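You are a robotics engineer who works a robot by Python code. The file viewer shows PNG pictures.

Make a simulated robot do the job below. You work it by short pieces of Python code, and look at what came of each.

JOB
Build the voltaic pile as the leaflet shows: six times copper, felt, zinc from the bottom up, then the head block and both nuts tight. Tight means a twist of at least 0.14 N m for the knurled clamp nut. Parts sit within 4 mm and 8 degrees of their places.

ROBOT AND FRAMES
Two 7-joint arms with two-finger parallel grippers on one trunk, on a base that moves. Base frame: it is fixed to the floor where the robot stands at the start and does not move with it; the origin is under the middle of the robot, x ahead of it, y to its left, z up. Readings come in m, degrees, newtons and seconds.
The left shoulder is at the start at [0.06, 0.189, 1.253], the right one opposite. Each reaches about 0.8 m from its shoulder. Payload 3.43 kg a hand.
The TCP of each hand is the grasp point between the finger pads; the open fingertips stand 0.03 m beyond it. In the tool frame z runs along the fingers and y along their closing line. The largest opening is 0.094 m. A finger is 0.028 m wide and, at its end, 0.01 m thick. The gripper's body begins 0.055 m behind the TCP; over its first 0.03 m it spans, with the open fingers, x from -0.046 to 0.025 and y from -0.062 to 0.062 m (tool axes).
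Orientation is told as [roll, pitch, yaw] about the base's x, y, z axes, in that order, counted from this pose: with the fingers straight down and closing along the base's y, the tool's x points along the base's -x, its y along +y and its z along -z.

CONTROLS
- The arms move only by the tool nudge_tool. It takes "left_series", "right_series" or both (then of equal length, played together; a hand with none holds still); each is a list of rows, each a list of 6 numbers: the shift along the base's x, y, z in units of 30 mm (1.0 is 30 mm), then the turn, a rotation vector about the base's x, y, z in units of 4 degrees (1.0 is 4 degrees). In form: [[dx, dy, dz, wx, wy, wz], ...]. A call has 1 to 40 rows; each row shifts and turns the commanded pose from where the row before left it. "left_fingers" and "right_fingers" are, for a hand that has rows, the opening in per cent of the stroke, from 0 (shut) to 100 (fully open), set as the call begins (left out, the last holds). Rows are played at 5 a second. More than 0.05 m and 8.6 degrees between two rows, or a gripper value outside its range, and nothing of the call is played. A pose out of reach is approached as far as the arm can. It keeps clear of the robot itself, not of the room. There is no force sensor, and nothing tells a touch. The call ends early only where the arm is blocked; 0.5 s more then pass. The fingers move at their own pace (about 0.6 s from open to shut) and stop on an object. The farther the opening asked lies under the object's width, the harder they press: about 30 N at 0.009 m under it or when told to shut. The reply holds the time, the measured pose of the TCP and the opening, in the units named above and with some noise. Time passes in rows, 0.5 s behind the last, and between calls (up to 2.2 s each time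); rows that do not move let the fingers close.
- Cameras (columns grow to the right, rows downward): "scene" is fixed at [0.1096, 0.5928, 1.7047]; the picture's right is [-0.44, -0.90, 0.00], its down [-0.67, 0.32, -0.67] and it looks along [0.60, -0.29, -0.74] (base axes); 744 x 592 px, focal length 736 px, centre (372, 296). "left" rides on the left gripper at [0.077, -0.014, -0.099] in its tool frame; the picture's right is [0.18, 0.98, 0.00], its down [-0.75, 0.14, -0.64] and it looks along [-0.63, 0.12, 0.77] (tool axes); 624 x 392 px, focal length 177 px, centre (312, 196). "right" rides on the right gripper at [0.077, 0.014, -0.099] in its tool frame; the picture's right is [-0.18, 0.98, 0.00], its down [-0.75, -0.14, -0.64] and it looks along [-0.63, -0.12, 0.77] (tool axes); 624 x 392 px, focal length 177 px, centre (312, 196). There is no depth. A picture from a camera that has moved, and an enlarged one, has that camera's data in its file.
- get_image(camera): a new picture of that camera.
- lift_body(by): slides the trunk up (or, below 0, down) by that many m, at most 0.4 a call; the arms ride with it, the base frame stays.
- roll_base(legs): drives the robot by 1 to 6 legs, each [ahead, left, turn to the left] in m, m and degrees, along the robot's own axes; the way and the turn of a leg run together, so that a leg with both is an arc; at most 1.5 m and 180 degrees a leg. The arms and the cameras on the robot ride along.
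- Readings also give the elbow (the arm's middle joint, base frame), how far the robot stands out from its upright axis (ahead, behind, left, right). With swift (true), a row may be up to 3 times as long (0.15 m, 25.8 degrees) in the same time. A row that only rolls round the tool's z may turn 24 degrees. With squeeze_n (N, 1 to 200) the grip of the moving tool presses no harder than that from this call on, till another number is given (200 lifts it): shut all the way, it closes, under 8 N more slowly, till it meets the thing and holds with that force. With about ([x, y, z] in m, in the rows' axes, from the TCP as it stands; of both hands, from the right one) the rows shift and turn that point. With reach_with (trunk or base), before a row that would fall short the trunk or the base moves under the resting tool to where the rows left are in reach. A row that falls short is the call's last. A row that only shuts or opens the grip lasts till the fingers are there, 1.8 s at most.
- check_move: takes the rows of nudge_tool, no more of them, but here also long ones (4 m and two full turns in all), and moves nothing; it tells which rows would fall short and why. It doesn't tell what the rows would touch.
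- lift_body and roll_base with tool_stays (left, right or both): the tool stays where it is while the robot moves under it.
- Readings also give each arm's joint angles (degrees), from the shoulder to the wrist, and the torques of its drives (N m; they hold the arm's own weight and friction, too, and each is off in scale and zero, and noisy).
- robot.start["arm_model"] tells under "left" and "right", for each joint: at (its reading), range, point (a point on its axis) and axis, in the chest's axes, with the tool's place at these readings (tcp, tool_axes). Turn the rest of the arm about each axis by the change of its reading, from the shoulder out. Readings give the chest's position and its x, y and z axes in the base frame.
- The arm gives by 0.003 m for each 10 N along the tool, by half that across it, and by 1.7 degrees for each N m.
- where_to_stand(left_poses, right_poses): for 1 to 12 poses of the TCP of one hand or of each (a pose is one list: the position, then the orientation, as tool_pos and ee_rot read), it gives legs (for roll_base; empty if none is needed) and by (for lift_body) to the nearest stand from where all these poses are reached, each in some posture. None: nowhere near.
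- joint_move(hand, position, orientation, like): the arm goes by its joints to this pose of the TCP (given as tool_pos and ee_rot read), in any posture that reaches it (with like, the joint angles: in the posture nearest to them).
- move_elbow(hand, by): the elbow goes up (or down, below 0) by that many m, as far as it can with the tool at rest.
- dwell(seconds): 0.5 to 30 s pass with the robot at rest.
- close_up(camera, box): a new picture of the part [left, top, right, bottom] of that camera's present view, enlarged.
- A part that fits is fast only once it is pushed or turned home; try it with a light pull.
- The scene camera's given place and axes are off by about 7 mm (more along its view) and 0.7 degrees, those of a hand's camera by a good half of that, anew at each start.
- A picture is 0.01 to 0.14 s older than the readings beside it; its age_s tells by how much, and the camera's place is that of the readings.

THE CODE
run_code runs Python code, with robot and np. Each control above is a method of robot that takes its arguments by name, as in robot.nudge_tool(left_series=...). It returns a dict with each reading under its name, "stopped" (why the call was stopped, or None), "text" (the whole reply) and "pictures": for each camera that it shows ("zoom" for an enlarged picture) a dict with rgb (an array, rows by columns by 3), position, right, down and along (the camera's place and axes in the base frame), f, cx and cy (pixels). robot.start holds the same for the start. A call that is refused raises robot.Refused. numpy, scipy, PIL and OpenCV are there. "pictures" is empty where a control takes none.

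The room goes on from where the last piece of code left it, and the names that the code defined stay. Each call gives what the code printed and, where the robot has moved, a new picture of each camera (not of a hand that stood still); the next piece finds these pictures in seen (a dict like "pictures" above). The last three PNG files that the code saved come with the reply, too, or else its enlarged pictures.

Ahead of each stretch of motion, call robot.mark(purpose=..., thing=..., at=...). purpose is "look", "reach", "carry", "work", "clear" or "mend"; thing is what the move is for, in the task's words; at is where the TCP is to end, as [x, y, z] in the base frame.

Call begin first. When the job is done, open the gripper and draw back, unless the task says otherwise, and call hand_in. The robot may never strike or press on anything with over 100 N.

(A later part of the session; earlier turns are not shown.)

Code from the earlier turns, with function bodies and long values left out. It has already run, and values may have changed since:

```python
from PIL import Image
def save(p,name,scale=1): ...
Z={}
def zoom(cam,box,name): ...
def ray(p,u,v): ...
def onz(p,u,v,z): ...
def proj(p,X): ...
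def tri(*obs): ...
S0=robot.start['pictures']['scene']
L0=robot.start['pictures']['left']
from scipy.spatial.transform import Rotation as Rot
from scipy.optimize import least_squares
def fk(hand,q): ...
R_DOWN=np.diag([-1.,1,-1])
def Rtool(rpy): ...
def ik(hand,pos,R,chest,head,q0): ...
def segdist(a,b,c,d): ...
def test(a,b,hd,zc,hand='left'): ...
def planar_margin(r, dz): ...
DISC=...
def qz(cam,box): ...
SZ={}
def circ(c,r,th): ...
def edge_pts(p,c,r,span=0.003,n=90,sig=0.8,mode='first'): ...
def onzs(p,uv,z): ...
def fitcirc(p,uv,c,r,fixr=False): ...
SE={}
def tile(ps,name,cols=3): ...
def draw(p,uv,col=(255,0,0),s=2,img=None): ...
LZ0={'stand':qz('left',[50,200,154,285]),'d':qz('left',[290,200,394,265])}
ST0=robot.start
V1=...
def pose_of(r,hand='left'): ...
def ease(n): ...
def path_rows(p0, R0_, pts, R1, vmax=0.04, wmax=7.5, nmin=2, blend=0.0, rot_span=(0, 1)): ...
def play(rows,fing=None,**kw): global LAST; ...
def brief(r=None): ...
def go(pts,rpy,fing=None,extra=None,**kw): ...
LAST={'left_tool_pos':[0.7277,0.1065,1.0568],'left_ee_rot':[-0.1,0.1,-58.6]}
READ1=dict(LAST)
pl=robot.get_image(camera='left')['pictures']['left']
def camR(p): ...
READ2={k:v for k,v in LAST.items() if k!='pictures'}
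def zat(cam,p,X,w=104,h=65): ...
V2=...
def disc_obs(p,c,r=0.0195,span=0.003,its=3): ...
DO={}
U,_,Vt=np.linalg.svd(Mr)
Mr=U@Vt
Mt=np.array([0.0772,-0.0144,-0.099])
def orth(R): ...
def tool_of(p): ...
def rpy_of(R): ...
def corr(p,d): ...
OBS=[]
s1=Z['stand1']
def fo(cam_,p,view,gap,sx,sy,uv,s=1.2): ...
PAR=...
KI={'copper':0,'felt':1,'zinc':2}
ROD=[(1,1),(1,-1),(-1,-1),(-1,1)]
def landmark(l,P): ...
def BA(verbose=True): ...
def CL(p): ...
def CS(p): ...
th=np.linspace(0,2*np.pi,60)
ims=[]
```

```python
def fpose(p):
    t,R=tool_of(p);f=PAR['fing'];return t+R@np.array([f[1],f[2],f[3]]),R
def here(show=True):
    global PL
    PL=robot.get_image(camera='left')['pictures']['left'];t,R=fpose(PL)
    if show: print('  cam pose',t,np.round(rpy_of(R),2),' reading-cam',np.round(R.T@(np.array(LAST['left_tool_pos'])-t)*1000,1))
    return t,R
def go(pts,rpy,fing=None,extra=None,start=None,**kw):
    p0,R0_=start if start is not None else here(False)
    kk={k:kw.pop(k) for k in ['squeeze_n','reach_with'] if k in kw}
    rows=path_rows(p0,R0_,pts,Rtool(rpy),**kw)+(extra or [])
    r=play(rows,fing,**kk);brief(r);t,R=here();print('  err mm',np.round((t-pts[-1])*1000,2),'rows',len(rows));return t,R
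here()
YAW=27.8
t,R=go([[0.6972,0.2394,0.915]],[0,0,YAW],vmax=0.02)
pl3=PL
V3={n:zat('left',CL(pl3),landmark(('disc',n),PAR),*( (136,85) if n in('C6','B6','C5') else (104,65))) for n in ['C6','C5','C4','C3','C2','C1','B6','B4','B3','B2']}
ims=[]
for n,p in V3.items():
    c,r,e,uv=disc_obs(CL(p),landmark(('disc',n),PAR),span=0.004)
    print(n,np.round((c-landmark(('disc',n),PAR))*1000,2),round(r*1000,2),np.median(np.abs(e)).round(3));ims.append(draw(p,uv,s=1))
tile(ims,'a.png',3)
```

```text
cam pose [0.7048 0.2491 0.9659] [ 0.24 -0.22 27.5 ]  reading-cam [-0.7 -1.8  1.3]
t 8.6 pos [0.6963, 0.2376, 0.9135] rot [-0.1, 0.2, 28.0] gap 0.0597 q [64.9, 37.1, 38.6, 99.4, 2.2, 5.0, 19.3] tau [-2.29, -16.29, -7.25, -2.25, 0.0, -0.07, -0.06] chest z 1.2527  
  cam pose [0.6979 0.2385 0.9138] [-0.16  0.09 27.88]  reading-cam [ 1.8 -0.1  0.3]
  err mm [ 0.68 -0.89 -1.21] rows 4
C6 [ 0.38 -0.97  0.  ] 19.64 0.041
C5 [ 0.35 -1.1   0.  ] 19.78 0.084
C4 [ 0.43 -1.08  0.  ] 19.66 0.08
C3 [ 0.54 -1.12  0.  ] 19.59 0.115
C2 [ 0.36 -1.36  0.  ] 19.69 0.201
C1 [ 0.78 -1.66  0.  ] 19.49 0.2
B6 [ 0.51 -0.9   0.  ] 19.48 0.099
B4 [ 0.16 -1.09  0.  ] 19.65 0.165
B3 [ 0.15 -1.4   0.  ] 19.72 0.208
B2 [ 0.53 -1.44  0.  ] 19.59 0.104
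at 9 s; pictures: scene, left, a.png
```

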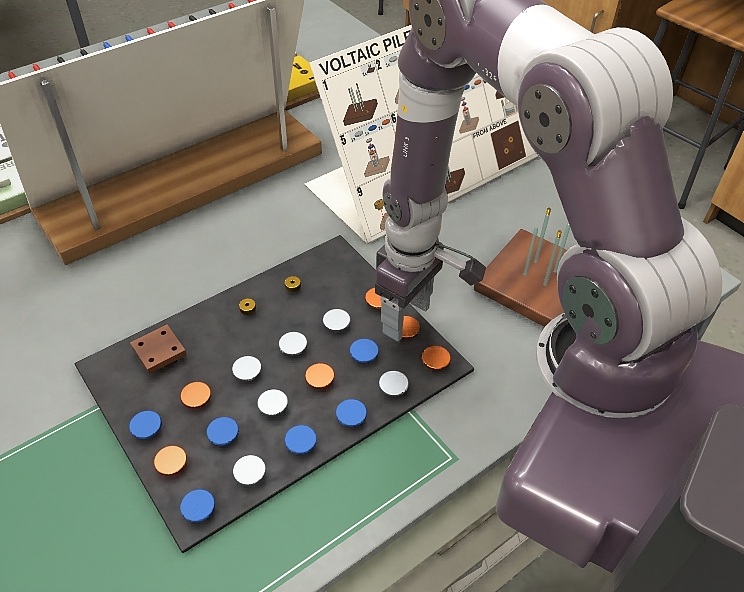

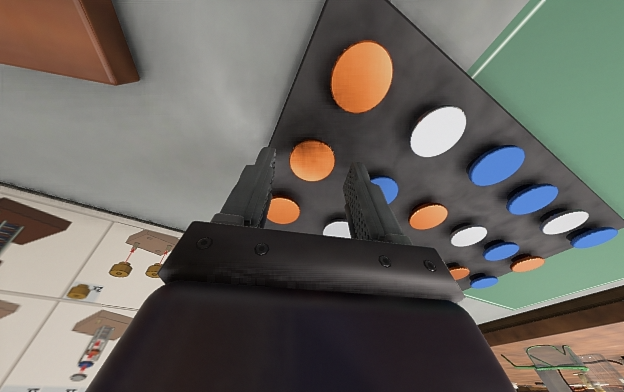

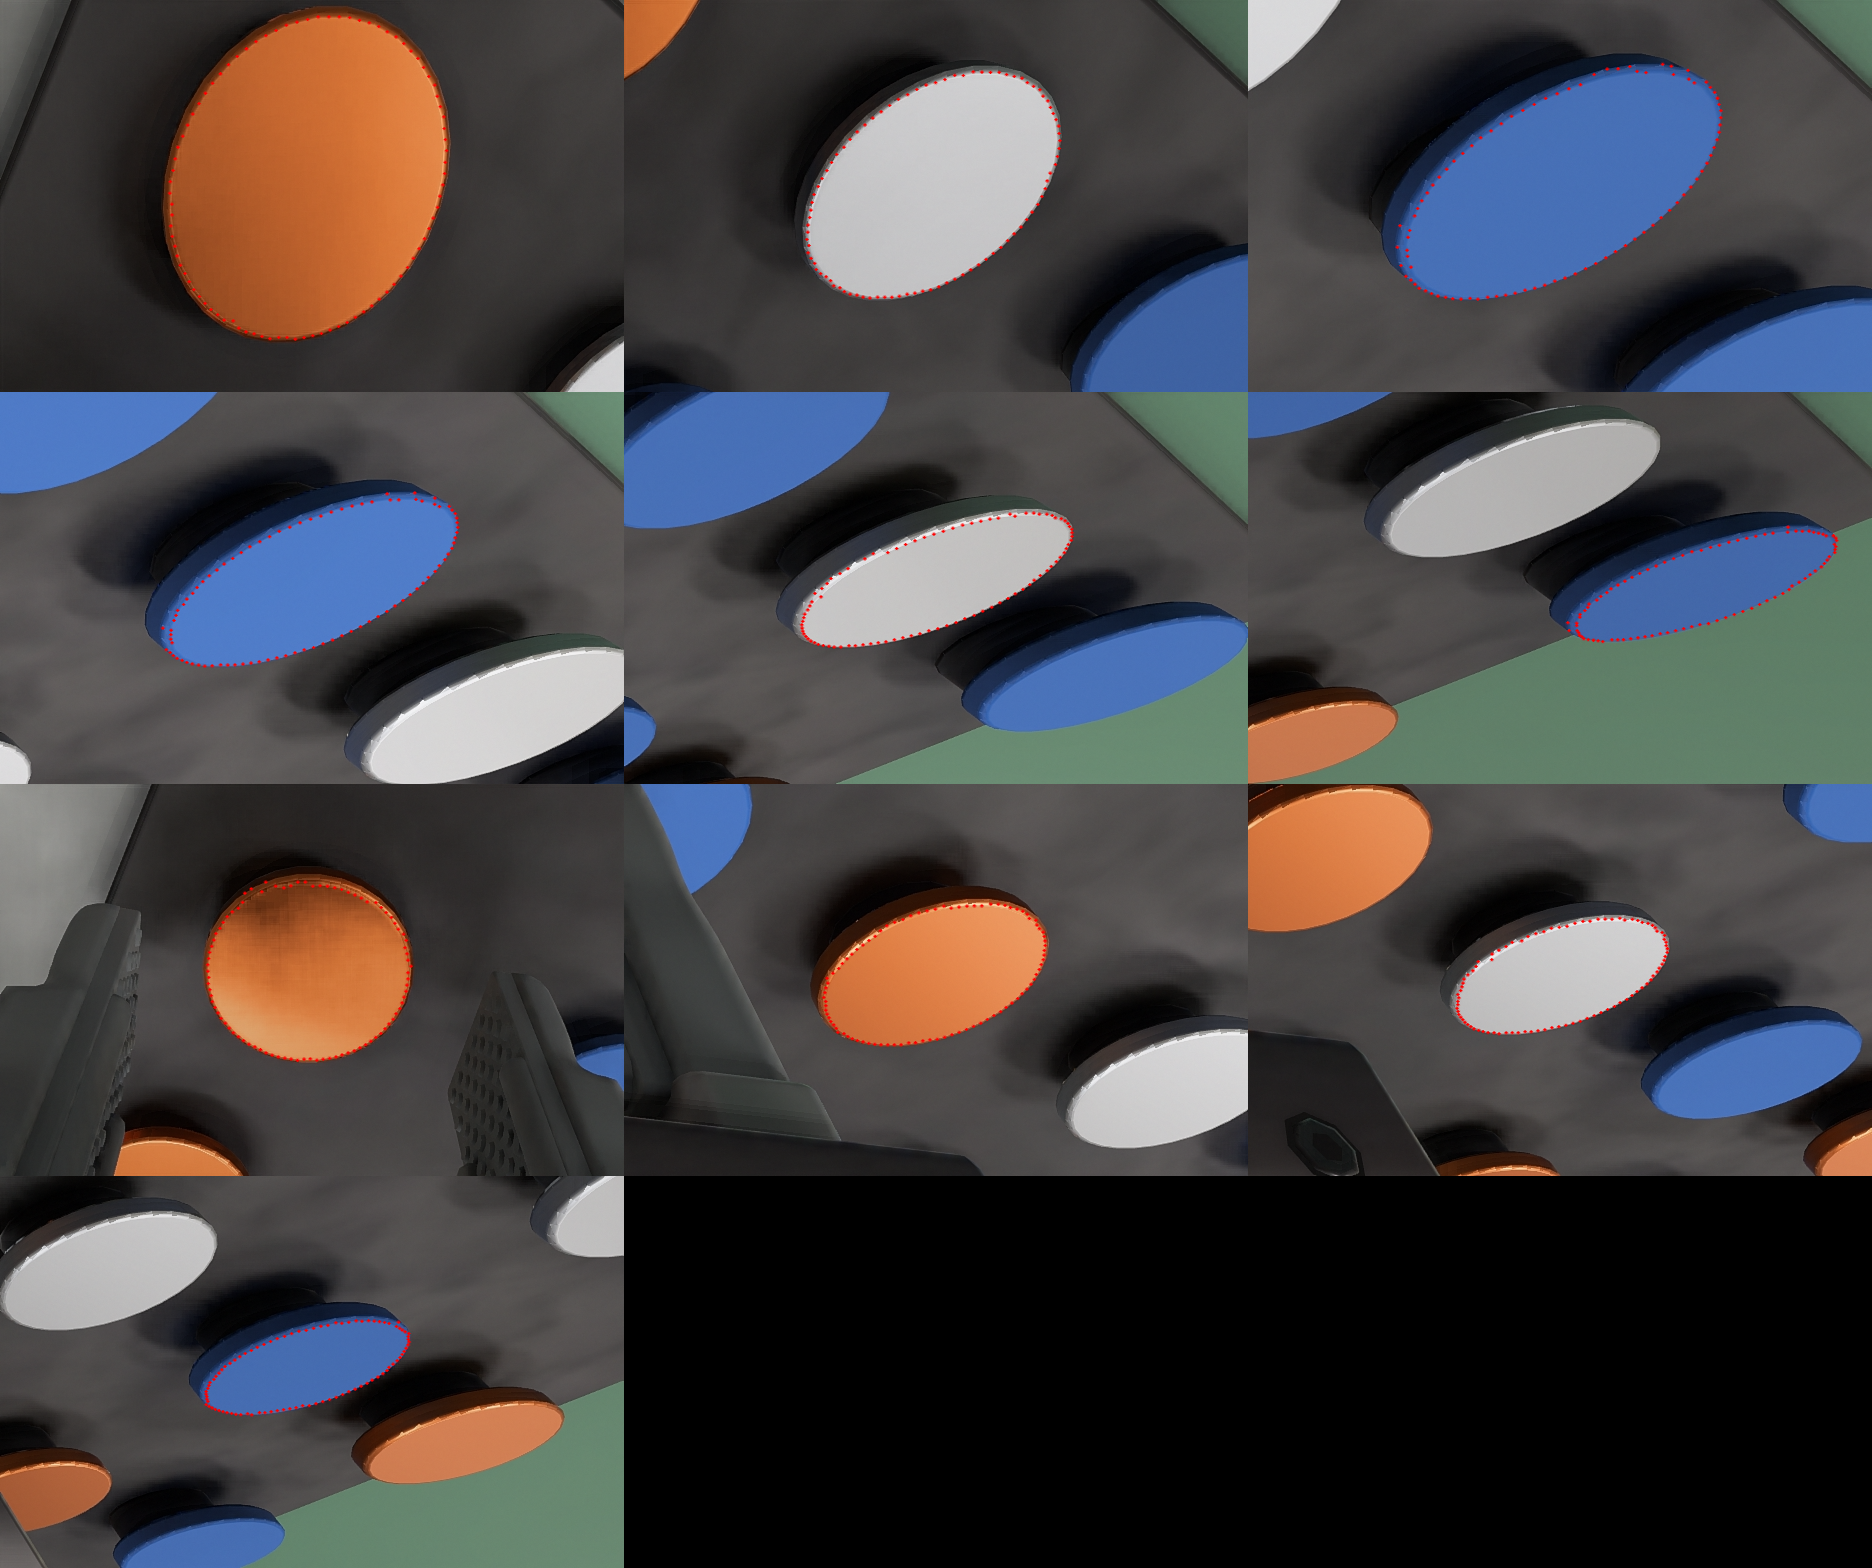

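```python
VIEWS={}
def vkey(p): return 'v'+str(tuple(np.round(p['position'],4).tolist()))
def addview(p,rd,hand='left'):
    k=vkey(p)
    if k not in VIEWS: VIEWS[k]=dict(p=p,read=pose_of(rd,hand) if rd is not None else None);PAR[k]=np.zeros(6)
    return k
addview(L0,ST0);addview(V1['fa'],READ1);addview(pl,READ2);addview(pl3,LAST)
def vtool(p,d):
    t,R=tool_of(p);return t+d[:3],Rot.from_rotvec(d[3:]).as_matrix()@R
def vcam(p,d,mount):
    t,R=vtool(p,d);q=dict(p);q['position']=t+R@Mt;q['right'],q['down'],q['along']=(R@Mr).T
    return corr(q,mount)
def getcam(c,p,P): return vcam(p,P[vkey(p)],P['left']) if c=='left' else corr(p,P[c])
_lm=landmark
def landmark(l,P):
    if l[0]=='fing':
        t,R=vtool(l[1],P[vkey(l[1])]);f=P['fing'];return t+R@np.array([l[3]*f[0]+f[1],l[4]*(l[2]+f[4])/2+f[2],0.03+f[3]])
    return _lm(l,P)
for n,p in V3.items():
    c,r,e,uv=disc_obs(CL(p),landmark(('disc',n),PAR),span=0.004);OBS.append(('left',p,('disc',n),proj(CL(p),c),1.2))
OBS=[o for o in OBS if not(o[2][0]=='fing' and o[2][2]==0.06 and o[2][3]==-1 and o[0]=='left')]
from scipy.sparse import lil_matrix
def BA(verbose=True):
    keys=list(PAR);sz=np.cumsum([0]+[len(PAR[k]) for k in keys])
    un=lambda x:{k:x[sz[i]:sz[i+1]] for i,k in enumerate(keys)}
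    def res(x):
        P=un(x);cache={};o=[]
        for c,p,l,uv,s in OBS:
            kk=(c,vkey(p))
            if kk not in cache: cache[kk]=getcam(c,p,P)
            q=cache[kk];X=landmark(l,P)-q['position'];z=X@q['along']
            o.append((np.array([p['cx']+p['f']*(X@q['right'])/z,p['cy']+p['f']*(X@q['down'])/z])-uv)/s)
        o+=[P['scene']/np.r_[.007,.007,.012,[.012]*3],P['left']/np.r_[[.003]*3,[.006]*3],P['right']/np.r_[[.004]*3,[.007]*3],(P['fing']-[.014,0,0,0,0])/[.0005,.0004,.0004,.0005,.002],np.diff(P['zd'])/.0005]
        for k,v in VIEWS.items():
            o.append(P[k]/np.r_[[.0006]*3,[.0015]*3])
            if v['read'] is not None:
                t,R=vtool(v['p'],P[k]);o.append((t+R@P['fing'][1:4]-v['read'][0])/.0007);o.append(Rot.from_matrix(R@v['read'][1].T).as_rotvec()/.0017)
        return np.concatenate(o)
    s=least_squares(res,np.concatenate([PAR[k] for k in keys]),loss='soft_l1',f_scale=1.5,x_scale=0.001,max_nfev=15)
    PAR.update(un(s.x));sd=un(np.sqrt(np.diag(np.linalg.inv(s.jac.T@s.jac))))
    for k in keys:
        if k not in DISC or k=='B6': print(k,PAR[k] if k[0]!='v' else np.round(PAR[k]*1000,2),'+-',np.round(sd[k]*1000,2))
    rr=res(s.x)[:2*len(OBS)].reshape(-1,2)
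    print('rms',np.sqrt((rr**2).mean()))
    if verbose:
        for (c,p,l,uv,sg),e in zip(OBS,rr):
            if np.linalg.norm(e)>1.5: print(c,[x for x in l if not isinstance(x,dict)],np.round(e*sg,1))
import time;t0=time.time();BA();print(time.time()-t0)
def fpose_v(p):
    t,R=vtool(p,PAR[vkey(p)]);return t+R@PAR['fing'][1:4],R
for p in (pl,pl3): t,R=fpose_v(p);print(t,rpy_of(R))
print(np.linalg.norm(PAR['B6']-PAR['B1'])/5,np.linalg.norm(PAR['A6']-PAR['C6'])/2)
```

```text
scene [ 0.0026  0.0057 -0.0067  0.0008  0.0081 -0.0109] +- [1.58 1.78 1.54 1.67 1.5  1.06]
left [-0.0007 -0.0008  0.0011 -0.0008  0.0045  0.0022] +- [0.35 0.41 0.52 1.18 1.08 1.07]
right [-0.0005 -0.0017  0.0023  0.0023 -0.0024  0.0007] +- [2.05 2.39 2.87 4.18 3.17 3.35]
zd [0.8716 0.8716 0.8716] +- [0.5 0.5 0.5]
stand [0.7002 0.     0.4857 0.0174 0.8769 0.1124 0.0963] +- [0.53 0.56 3.12 0.05 0.72 0.33 0.29]
fing [0.0137 0.0001 0.     0.     0.0017] +- [0.09 0.31 0.3  0.35 0.27]
B6 [0.6977 0.2383] +- [0.42 0.34]
v(0.2452, 0.4193, 1.1549) [-0.26 -0.46  0.49  0.69 -0.02 -0.22] +- [0.51 0.52 0.46 1.   1.06 0.9 ]
v(0.6746, 0.1651, 1.1557) [ 0.58 -0.34  0.23  0.36 -0.8  -0.24] +- [0.46 0.44 0.38 0.98 1.04 1.04]
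v(0.6434, 0.1994, 1.0645) [-0.06 -0.46 -0.53 -1.29  1.87  0.69] +- [0.37 0.36 0.37 0.91 1.2  0.81]
v(0.637, 0.1893, 1.0129) [-0.56  0.36 -0.33 -0.47  0.7   0.65] +- [0.38 0.37 0.38 0.91 1.15 0.84]
rms 0.3582458861362399
left ['top', 1] [-0.8  2.3]
scene ['fing', 0.0942, -1, 1] [-0.3 -2.4]
8.201308965682983
[0.7052 0.2479 0.9653] [ 0.2204 -0.089  27.5395]
[0.6978 0.2381 0.9134] [-0.1685  0.1415 27.9184]
0.07565439897679861 0.06992572332315328
at 9 s; pictures: none, as the robot has not moved
```

```python
EST=fpose_v(pl3)
def mv(pts,rpy=None,fing=None,pre=0,post=0,quiet=False,**kw):
    # rows from the estimated pose to the target; the estimate becomes the target
    global EST
    p0,R0_=EST;R1=R0_ if rpy is None else (rpy if np.shape(rpy)==(3,3) else Rtool(rpy))
    kk={k:kw.pop(k) for k in ['squeeze_n','reach_with'] if k in kw}
    rows=[[0]*6]*pre+(path_rows(p0,R0_,pts,R1,**kw) if len(pts) else [])+[[0]*6]*post
    r=play(rows,fing,**kk)
    if len(pts): EST=(np.array(pts[-1],float),R1)
    if not quiet or r['stopped']: brief(r);print('   rows',len(rows),'reading-target mm',np.round((np.array(r['left_tool_pos'])-EST[0])*1000,1))
    if r['stopped']: raise RuntimeError(r['text'])
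    return r
mv([[0.6977,0.2383,0.8955]],[0,0,YAW],vmax=0.012)
robot.mark(purpose='reach',thing='first copper disc',at=[0.6977,0.2383,0.8955])
mv([],fing=39,pre=2)
here()
G1={'full':PL,'d':qz('left',[250,130,386,215]),'s':zat('scene',CS(S0),[0.6977,0.2383,0.885],124,99),'rd':dict(LAST)}
save(G1['d'],'a.png',2);save(G1['s'],'b.png',2)
```

```text
t 9.3 pos [0.698, 0.2394, 0.8966] rot [-0.1, 0.2, 28.0] gap 0.0597 q [65.0, 40.1, 39.3, 97.0, 3.1, 3.6, 18.3] tau [-2.4, -17.23, -6.95, -1.73, -0.08, -0.06, -0.07] chest z 1.2527  
   rows 2 reading-target mm [0.3 1.1 1.1]
t 10.1 pos [0.6983, 0.2399, 0.8967] rot [-0.1, 0.3, 28.0] gap 0.0401 q [65.1, 40.2, 39.2, 96.9, 3.1, 3.9, 18.3] tau [-1.11, -16.06, -7.33, -2.19, -0.02, -0.01, -0.08] chest z 1.2527  
   rows 2 reading-target mm [0.6 1.6 1.2]
  cam pose [0.6961 0.2386 0.8965] [-0.12  0.36 27.86]  reading-cam [-2.6  0.1 -0.3]
at 10 s; pictures: scene, left, a.png, b.png
```

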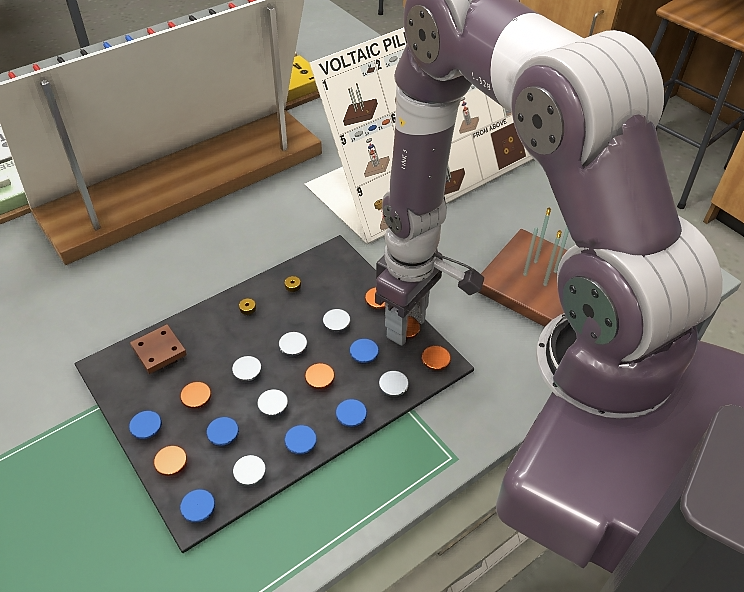

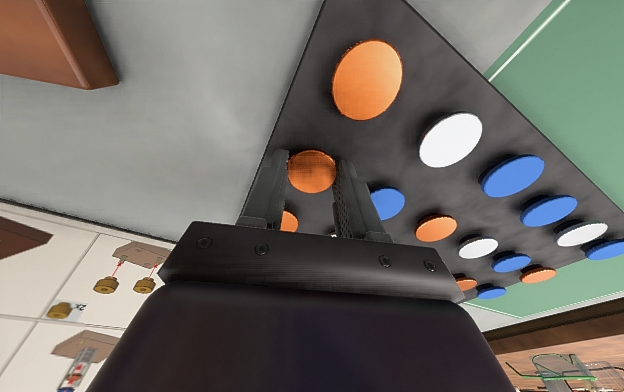

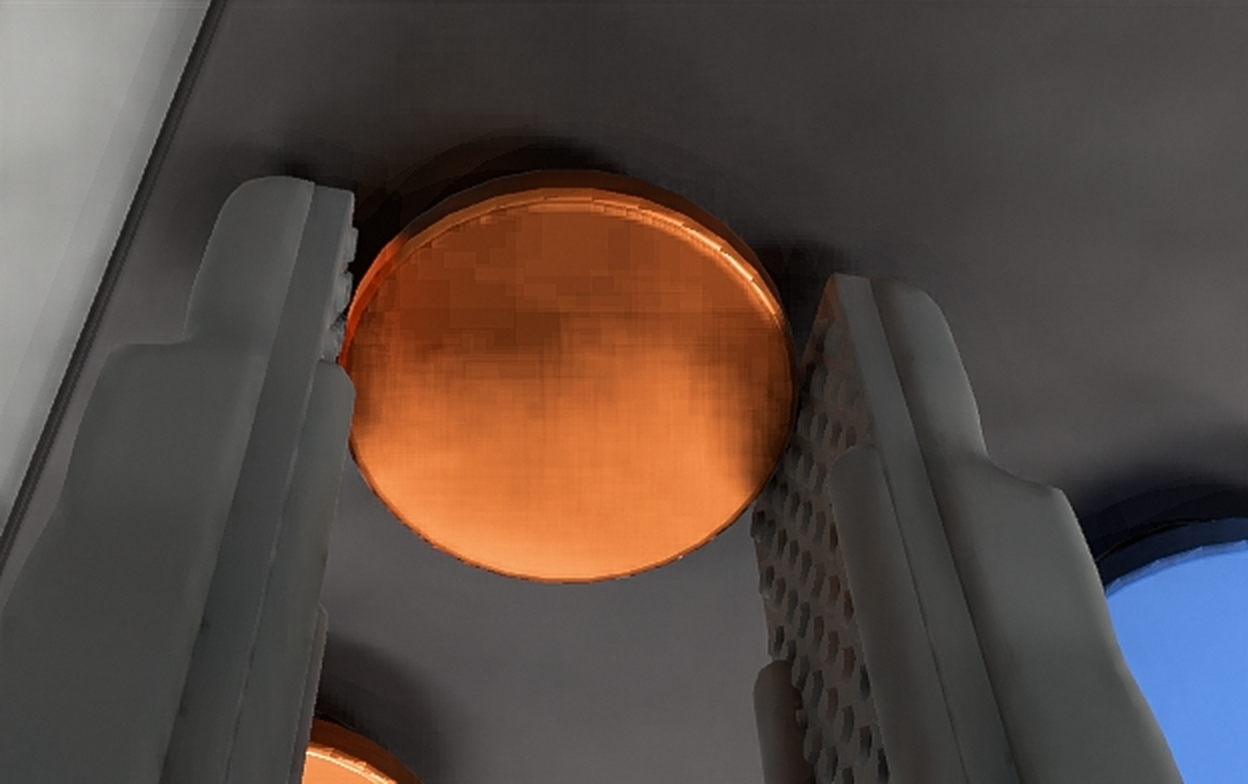

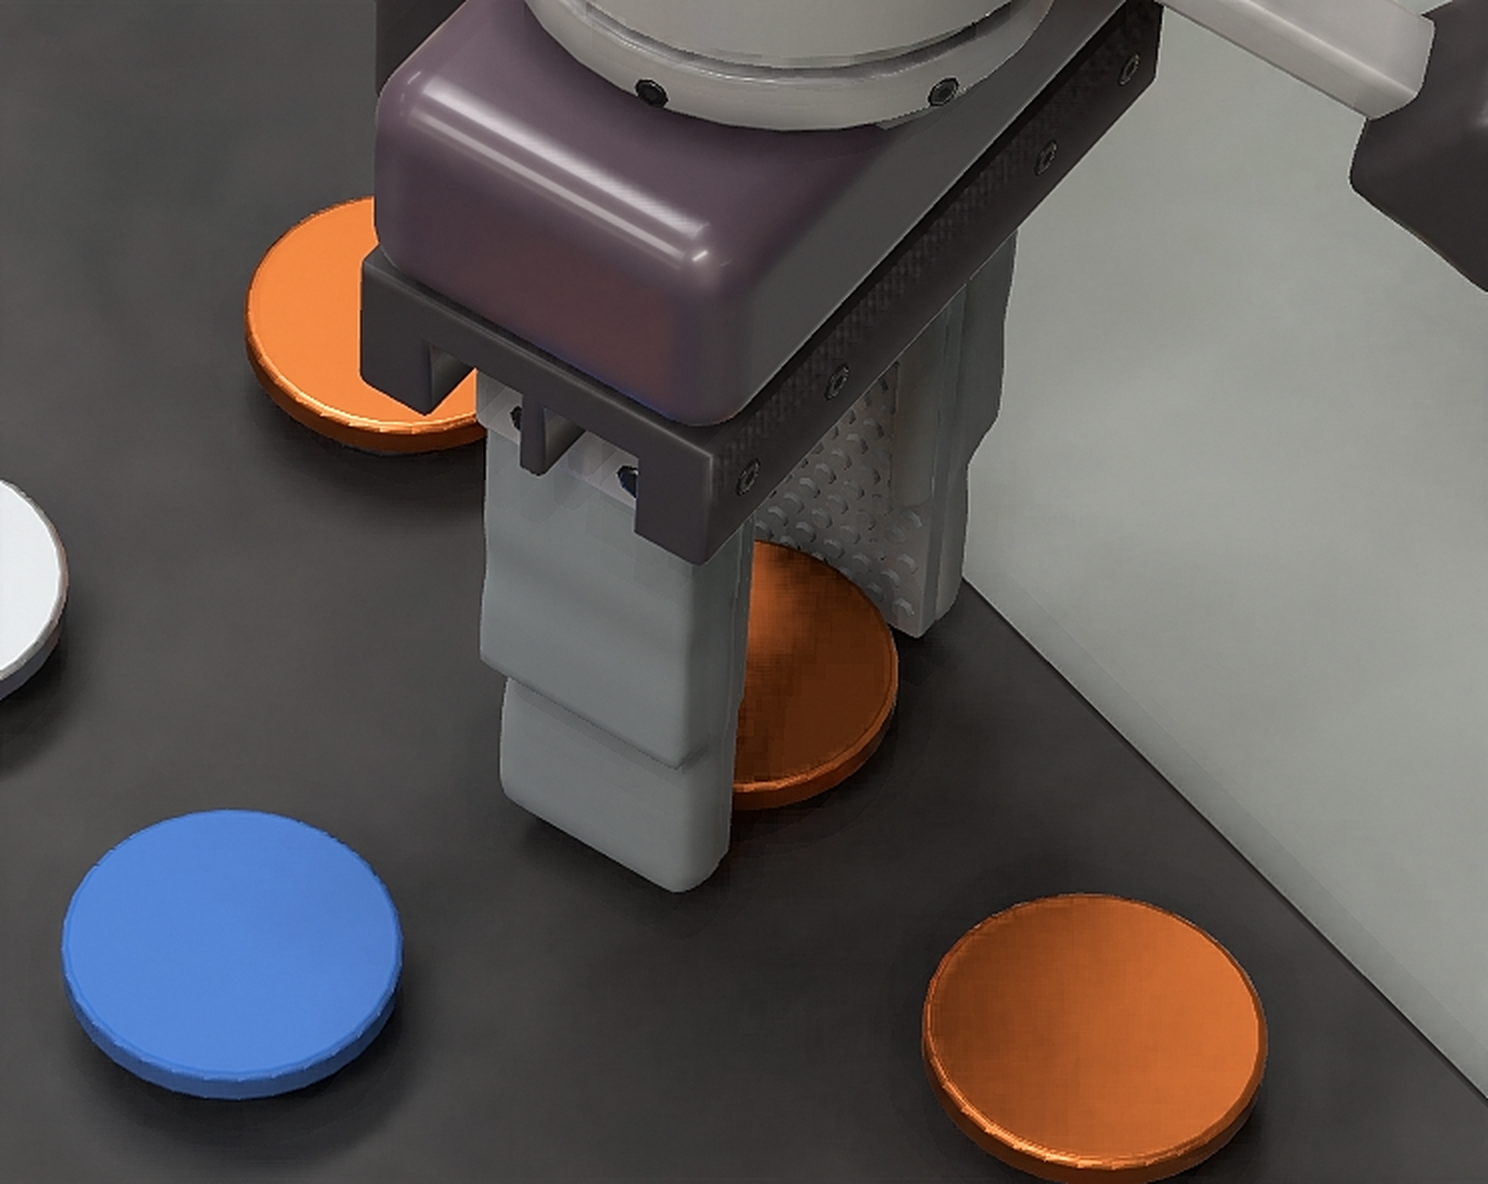

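```python
def toolcam(p):
    # camera in the finger frame, with z flipped into an 'up' frame: x'=-x, y'=y, z'=-z (as the world at yaw 0)
    q=dict(p);q['position']=Mt-PAR['fing'][1:4];q['right'],q['down'],q['along']=Mr.T;q=corr(q,PAR['left'])
    for k in ('position','right','down','along'): q[k]=R_DOWN@q[k]
    return q
def solve_view(k,obs):
    v=VIEWS[k]
    def res(d):
        o=[(proj(vcam(p,d,PAR['left']),X)-uv)/s for p,X,uv,s in obs]+[d/np.r_[[.0006]*3,[.0015]*3]]
        if v['read'] is not None:
            t,R=vtool(v['p'],d);o+=[(t+R@PAR['fing'][1:4]-v['read'][0])/.0007,Rot.from_matrix(R@v['read'][1].T).as_rotvec()/.0017]
        return np.concatenate(o)
    s=least_squares(res,PAR[k],loss='soft_l1',f_scale=1.5,x_scale=0.001);PAR[k]=s.x
    return res(s.x)[:2*len(obs)].reshape(-1,2)
def VC(p): return vcam(p,PAR[vkey(p)],PAR['left'])
here(False);k=addview(PL,LAST);obs=[]
for n in ['C6','C5','C4','C3','B4','B3','C1']:
    X=landmark(('disc',n),PAR);p=zat('left',VC(PL),X,*((152,95) if n in('C6','C5') else (104,65)))
    c,r,e,uv=disc_obs(VC(p),X,span=0.004);obs.append((p,X,proj(VC(p),c),1.2));OBS.append(('left',p,('disc',n),proj(VC(p),c),1.2))
print(solve_view(k,obs).round(1).tolist());t,R=fpose_v(PL);print(t,rpy_of(R))
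zt=PAR['zd'][0]-t[2]
q=toolcam(G1['d']);c,r,e,uv=disc_obs(q,[0,0,zt],span=0.003);print('in hand',c,r,np.median(np.abs(e)))
im=draw(G1['d'],uv,s=2)
g=0.0401
for sy in(-1,1):
    for sx in(-1,1):
        for yy,col in((g/2+.00085,(0,255,0)),):
            im=draw(G1['d'],proj(q,np.array([[sx*.014,sy*yy,z] for z in np.arange(-.03,.04,.002)])),col,img=im)
im=draw(G1['d'],proj(q,circ(c-[0,0,.0042],.0203,th)),(0,255,255),img=im)
Image.fromarray(im).save('a.png')
p=qz('left',[225,180,405,250]);q=toolcam(p);im=draw(p,np.zeros((0,2)),s=2)
for sy in(-1,1):
    for sx in(-1,1):
        for z in (0.045,0.05,0.055):
            im=draw(p,proj(q,circ([sx*.0174,sy*.0174,z],.003,th[::3])),(255,255,0),img=im)
Image.fromarray(im).save('b.png')
```

```text
[[0.4, 0.0], [0.3, 0.2], [-0.4, -0.0], [-0.6, -0.1], [-0.4, -0.5], [-0.6, 0.5], [1.1, -0.5]]
[0.6976 0.2387 0.8957] [-0.1291  0.3371 27.9734]
in hand [ 0.0004 -0.0001 -0.0242] 0.019681825035610886 0.2350624120593947
at 10 s; pictures: a.png, b.png
```

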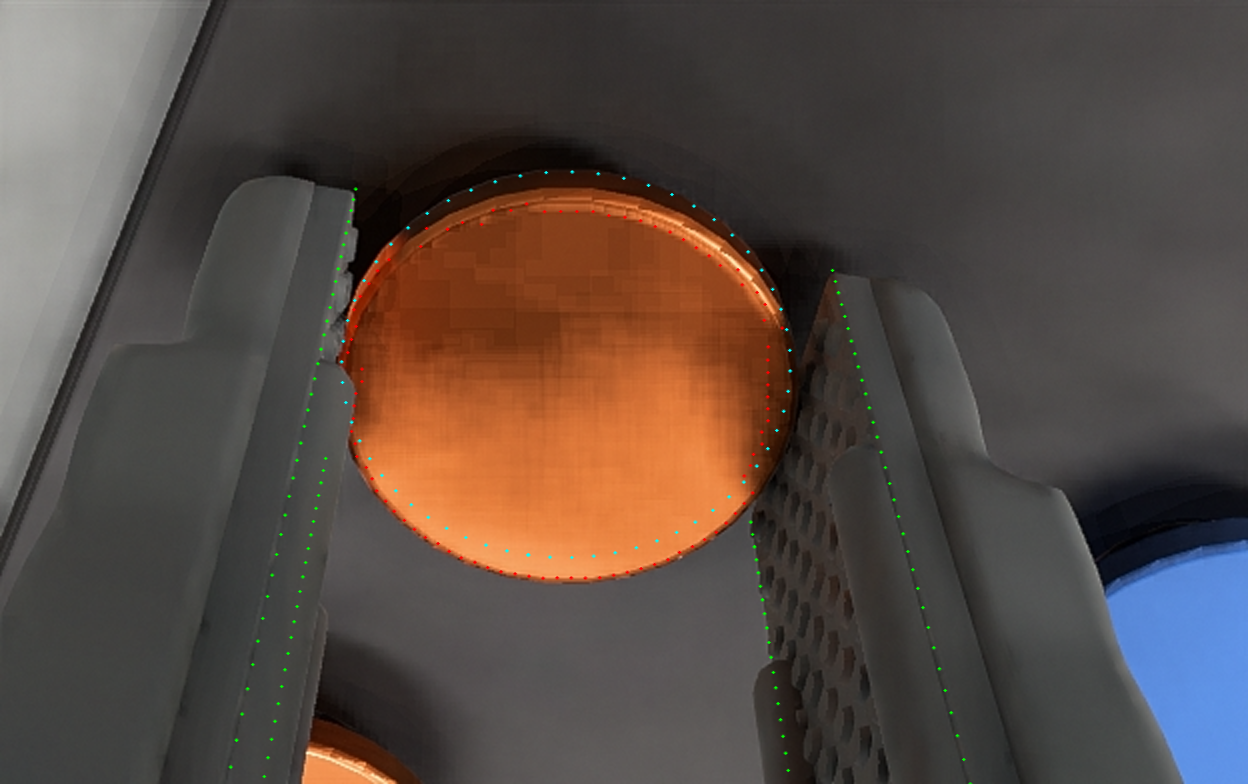

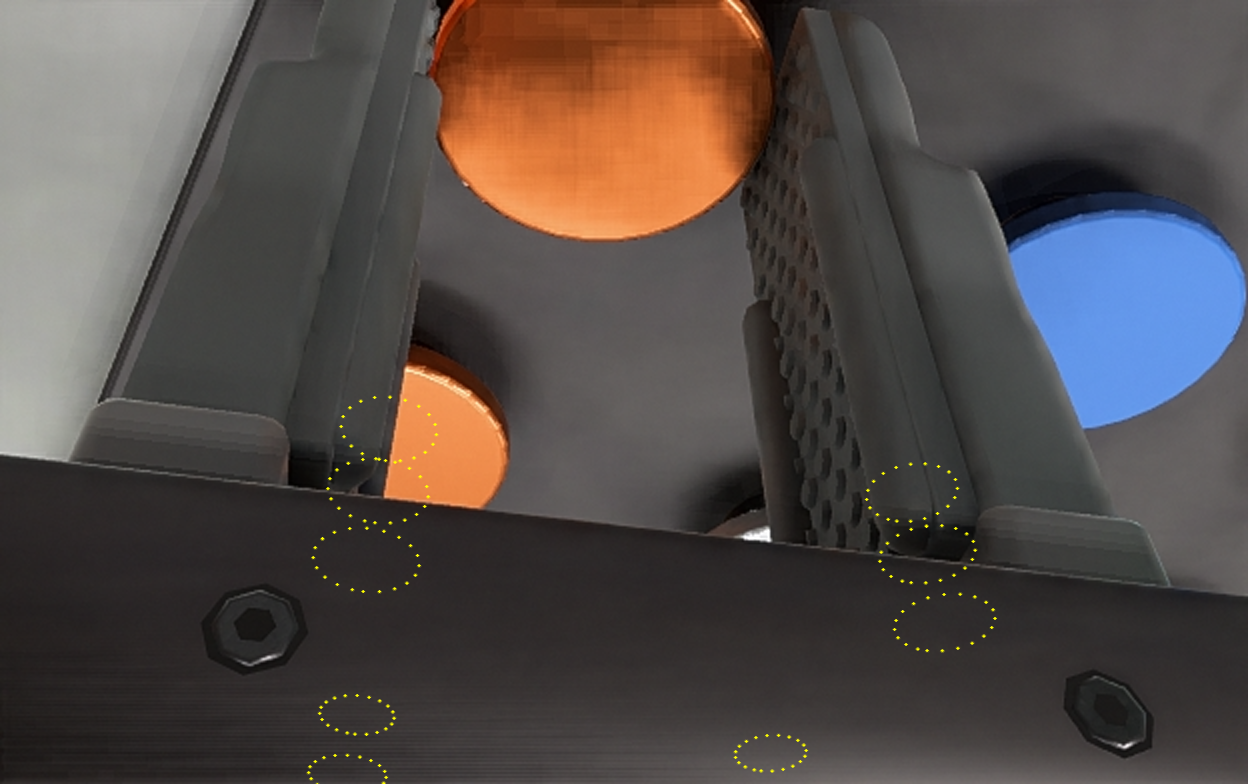

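```python
EST=fpose_v(PL)
SC=PAR['stand'][:2].copy()
robot.mark(purpose='carry',thing='copper disc 1',at=[SC[0],SC[1],0.937])
mv([[0.6977,0.2383,0.97],[0.70,0.12,1.04],[SC[0],SC[1],1.04],[SC[0],SC[1],1.028]],[0,0,YAW],blend=[(0.05,0.06),(0.06,0.05),(0.03,0.012)],vmax=0.045)
here();k=addview(PL,LAST)
H1={'full':PL,'a':qz('left',[250,70,386,155]),'b':qz('left',[250,130,386,215]),'s':zat('scene',CS(S0),[SC[0],SC[1],0.98],124,99)}
save(H1['a'],'a.png',2);save(H1['b'],'b.png',2);save(H1['s'],'c.png',2)
```

```text
t 13.0 pos [0.6992, -0.0024, 1.029] rot [0.1, -0.4, 27.4] gap 0.0401 q [25.3, 26.8, 27.3, 98.9, -0.9, 26.8, 61.4] tau [-1.87, -16.42, -8.64, -4.83, 0.0, 0.05, -0.07] chest z 1.2522  
   rows 12 reading-target mm [-1.  -2.4  1. ]
  cam pose [ 0.6988 -0.002   1.0289] [ 0.02 -0.46 27.39]  reading-cam [-0.2 -0.5 -0.1]
at 13 s; pictures: scene, left, a.png, b.png, c.png
```

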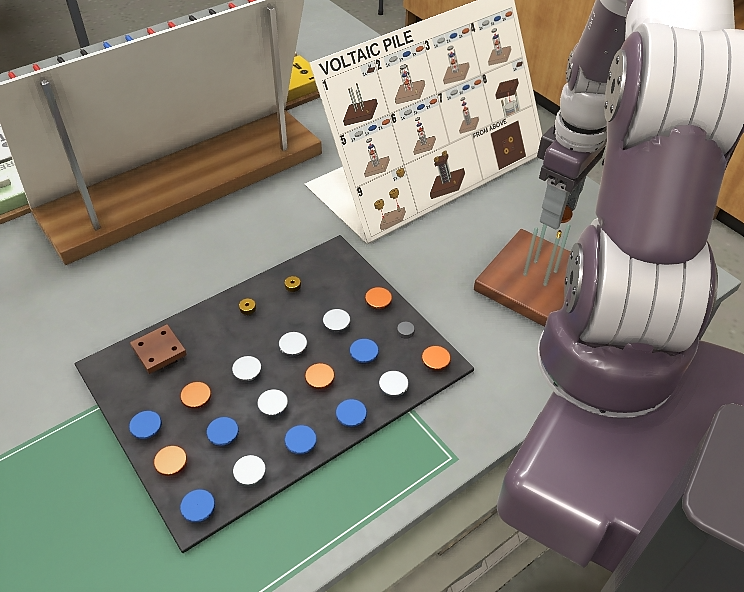

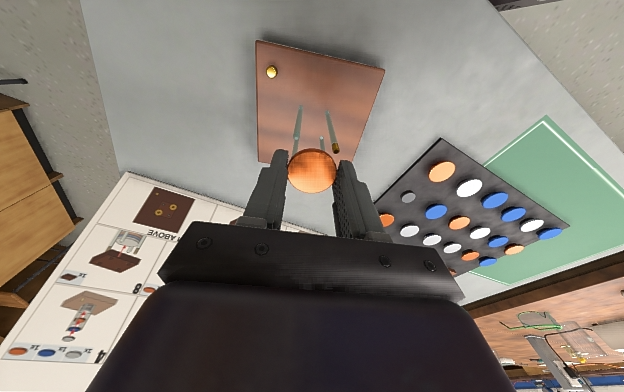

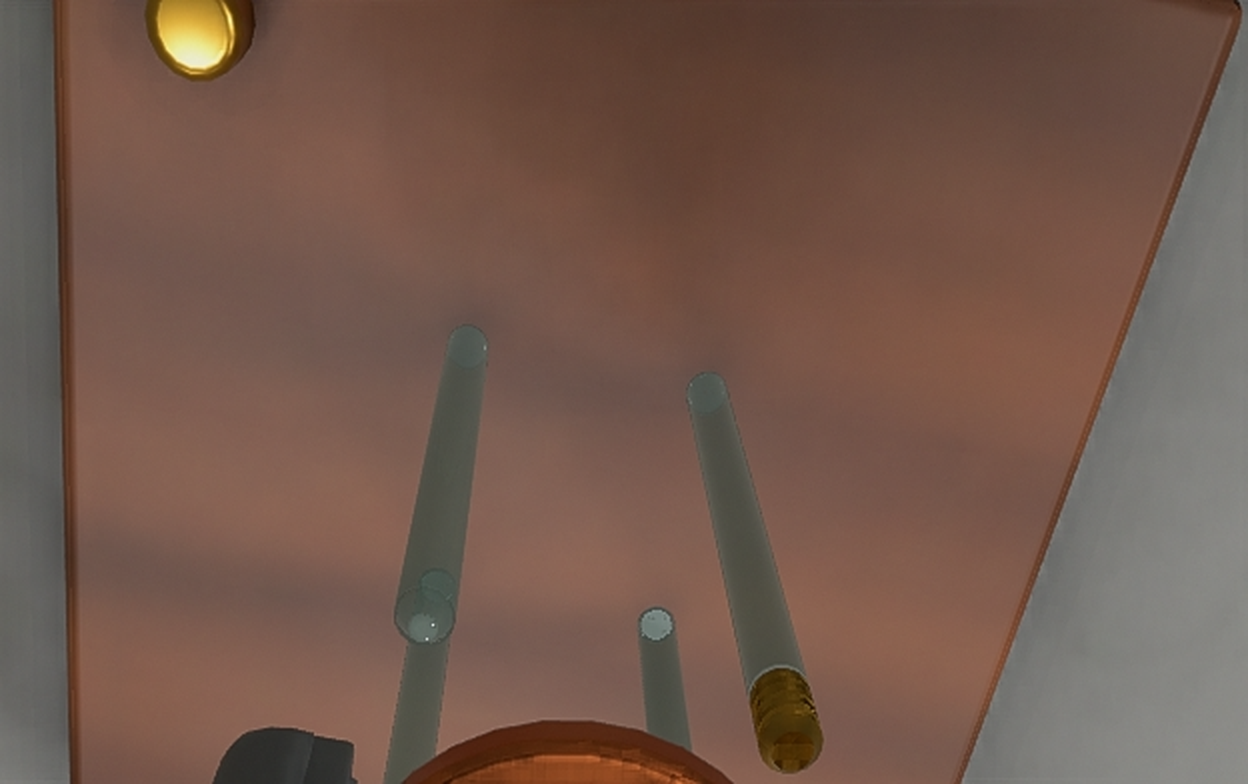

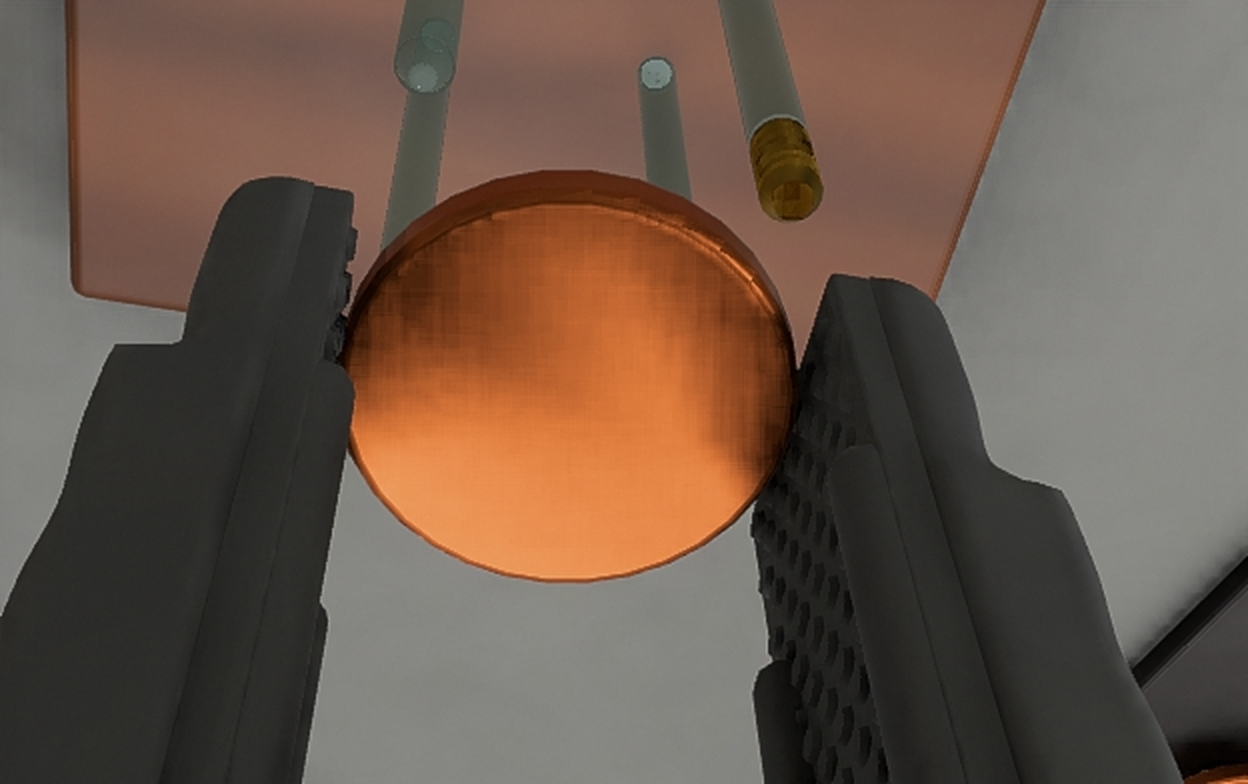

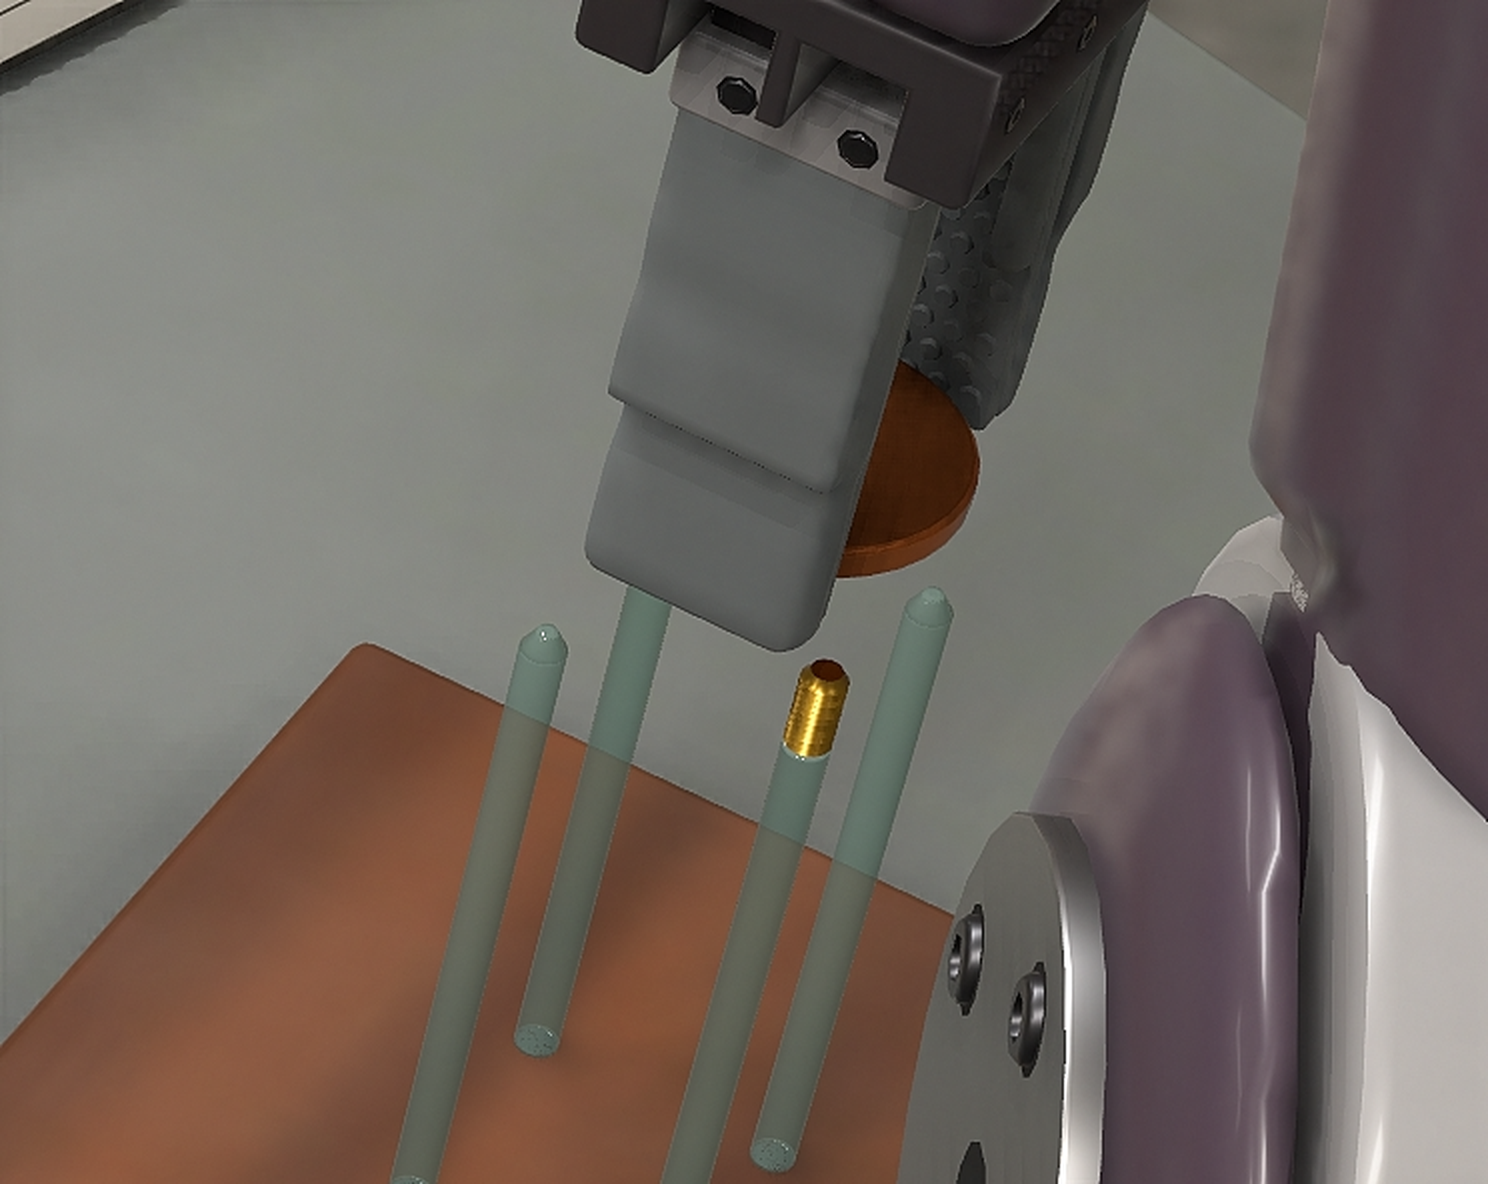

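```python
for l,uv in [(('foot',2),(468,346)),(('foot',3),(706,392)),(('foot',0),(657,624)),(('foot',1),(437,586)),(('top',2),(425,615)),(('top',3),(793,749))]:
    OBS.append(('left',H1['a'],l,np.array(uv)/2+.25,0.7))
fo('scene',H1['s'],H1['full'],.0401,1,-1,(983,430),1.5)
fo('left',G1['d'],G1['full'],.0401,1,-1,(355,190));fo('left',G1['d'],G1['full'],.0401,1,1,(832,272))
for n in ['C6','C5','C4','C2','B5','B4','A4']:
    X=landmark(('disc',n),PAR);p=zat('left',VC(PL),X)
    c,r,e,uv=disc_obs(VC(p),X,span=0.004);OBS.append(('left',p,('disc',n),proj(VC(p),c),1.2));print(n,np.round((c-X)*1000,1),round(r*1000,1),end='; ')
print();BA()
t,R=fpose_v(PL);print(t,rpy_of(R),np.degrees(PAR['stand'][2]))
def rod_overlay(p,q,s=2,im=None,stand='stand'):
    for i in range(4):
        for l in('foot','top'):
            im=draw(p,proj(q,circ(landmark((l,i,stand),PAR),.003 if not(l=='top' and i%2) else .002,th[::4])),(255,0,0),s=s,img=im)
    return im
Image.fromarray(rod_overlay(H1['a'],VC(H1['a']))).save('a.png')
q=CS(H1['s']);im=rod_overlay(H1['s'],q)
cd=t+R@(R_DOWN@np.array([0.0004,-0.0001,-0.0242]))
im=draw(H1['s'],proj(q,circ(cd,.0197,th)),(0,255,0),img=im);im=draw(H1['s'],proj(q,circ(cd-[0,0,.0043],.0203,th)),(0,255,255),img=im)
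Image.fromarray(im[250:900,450:1150]).resize((1400,1300)).save('b.png');print('disc',cd,cd[:2]-PAR['stand'][:2])
```

```text
C6 [ 0.2 -0.4  0. ] 19.7; C5 [ 0.3 -0.4  0. ] 19.8; C4 [ 0.7 -0.3  0. ] 19.7; C2 [ 0.9 -1.2  0. ] 19.6; B5 [ 0.5 -0.3  0. ] 19.7; B4 [ 0.3 -0.4  0. ] 19.7; A4 [ 0.1 -0.8  0. ] 20.1; 
scene [ 0.0027  0.0044 -0.0066 -0.0003  0.0079 -0.0109] +- [1.48 1.62 1.35 1.51 1.39 0.91]
left [-0.0008 -0.0008  0.0013 -0.0013  0.005   0.002 ] +- [0.32 0.35 0.46 0.93 0.92 0.95]
right [-0.0004 -0.0015  0.0025  0.0022 -0.0023  0.0007] +- [2.02 2.38 2.87 4.17 3.16 3.33]
zd [0.8717 0.8718 0.8717] +- [0.44 0.44 0.44]
stand [ 0.7006 -0.0002  0.4875  0.0174  0.8764  0.1126  0.0965] +- [0.37 0.35 2.47 0.04 0.49 0.28 0.25]
fing [ 0.0137 -0.     -0.      0.      0.0017] +- [0.09 0.28 0.28 0.32 0.23]
B6 [0.6978 0.2384] +- [0.36 0.3 ]
v(0.2452, 0.4193, 1.1549) [-0.31 -0.5   0.5   0.98  0.03 -0.6 ] +- [0.49 0.51 0.44 0.95 1.03 0.89]
v(0.6746, 0.1651, 1.1557) [ 0.65 -0.09  0.37  0.72 -0.75  0.26] +- [0.4  0.39 0.34 0.98 1.   0.88]
v(0.6434, 0.1994, 1.0645) [-0.13 -0.45 -0.39 -1.44  1.95  0.22] +- [0.33 0.3  0.32 0.82 1.16 0.66]
v(0.637, 0.1893, 1.0129) [-0.64  0.39 -0.18 -0.57  0.68  0.12] +- [0.33 0.31 0.33 0.84 1.13 0.71]
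v(0.6351, 0.1903, 0.996) [ 1.41  0.15 -0.55 -0.09 -0.51  1.47] +- [0.33 0.32 0.36 0.88 1.06 0.77]
v(0.6363, -0.0507, 1.1273) [-0.1  -0.12  0.16  0.74  0.25  0.64] +- [0.36 0.37 0.33 0.79 0.97 0.69]
rms 0.38056575748051885
left ['top', 1] [-0.6  2.3]
scene ['fing', 0.0942, -1, 1] [-0.3 -2.6]
[ 0.6988 -0.0021  1.0291] [ 0.0598 -0.4631 27.4273] 27.931235316778665
disc [ 0.6994 -0.0019  1.0049] [-0.0012 -0.0017]
at 13 s; pictures: a.png, b.png
```

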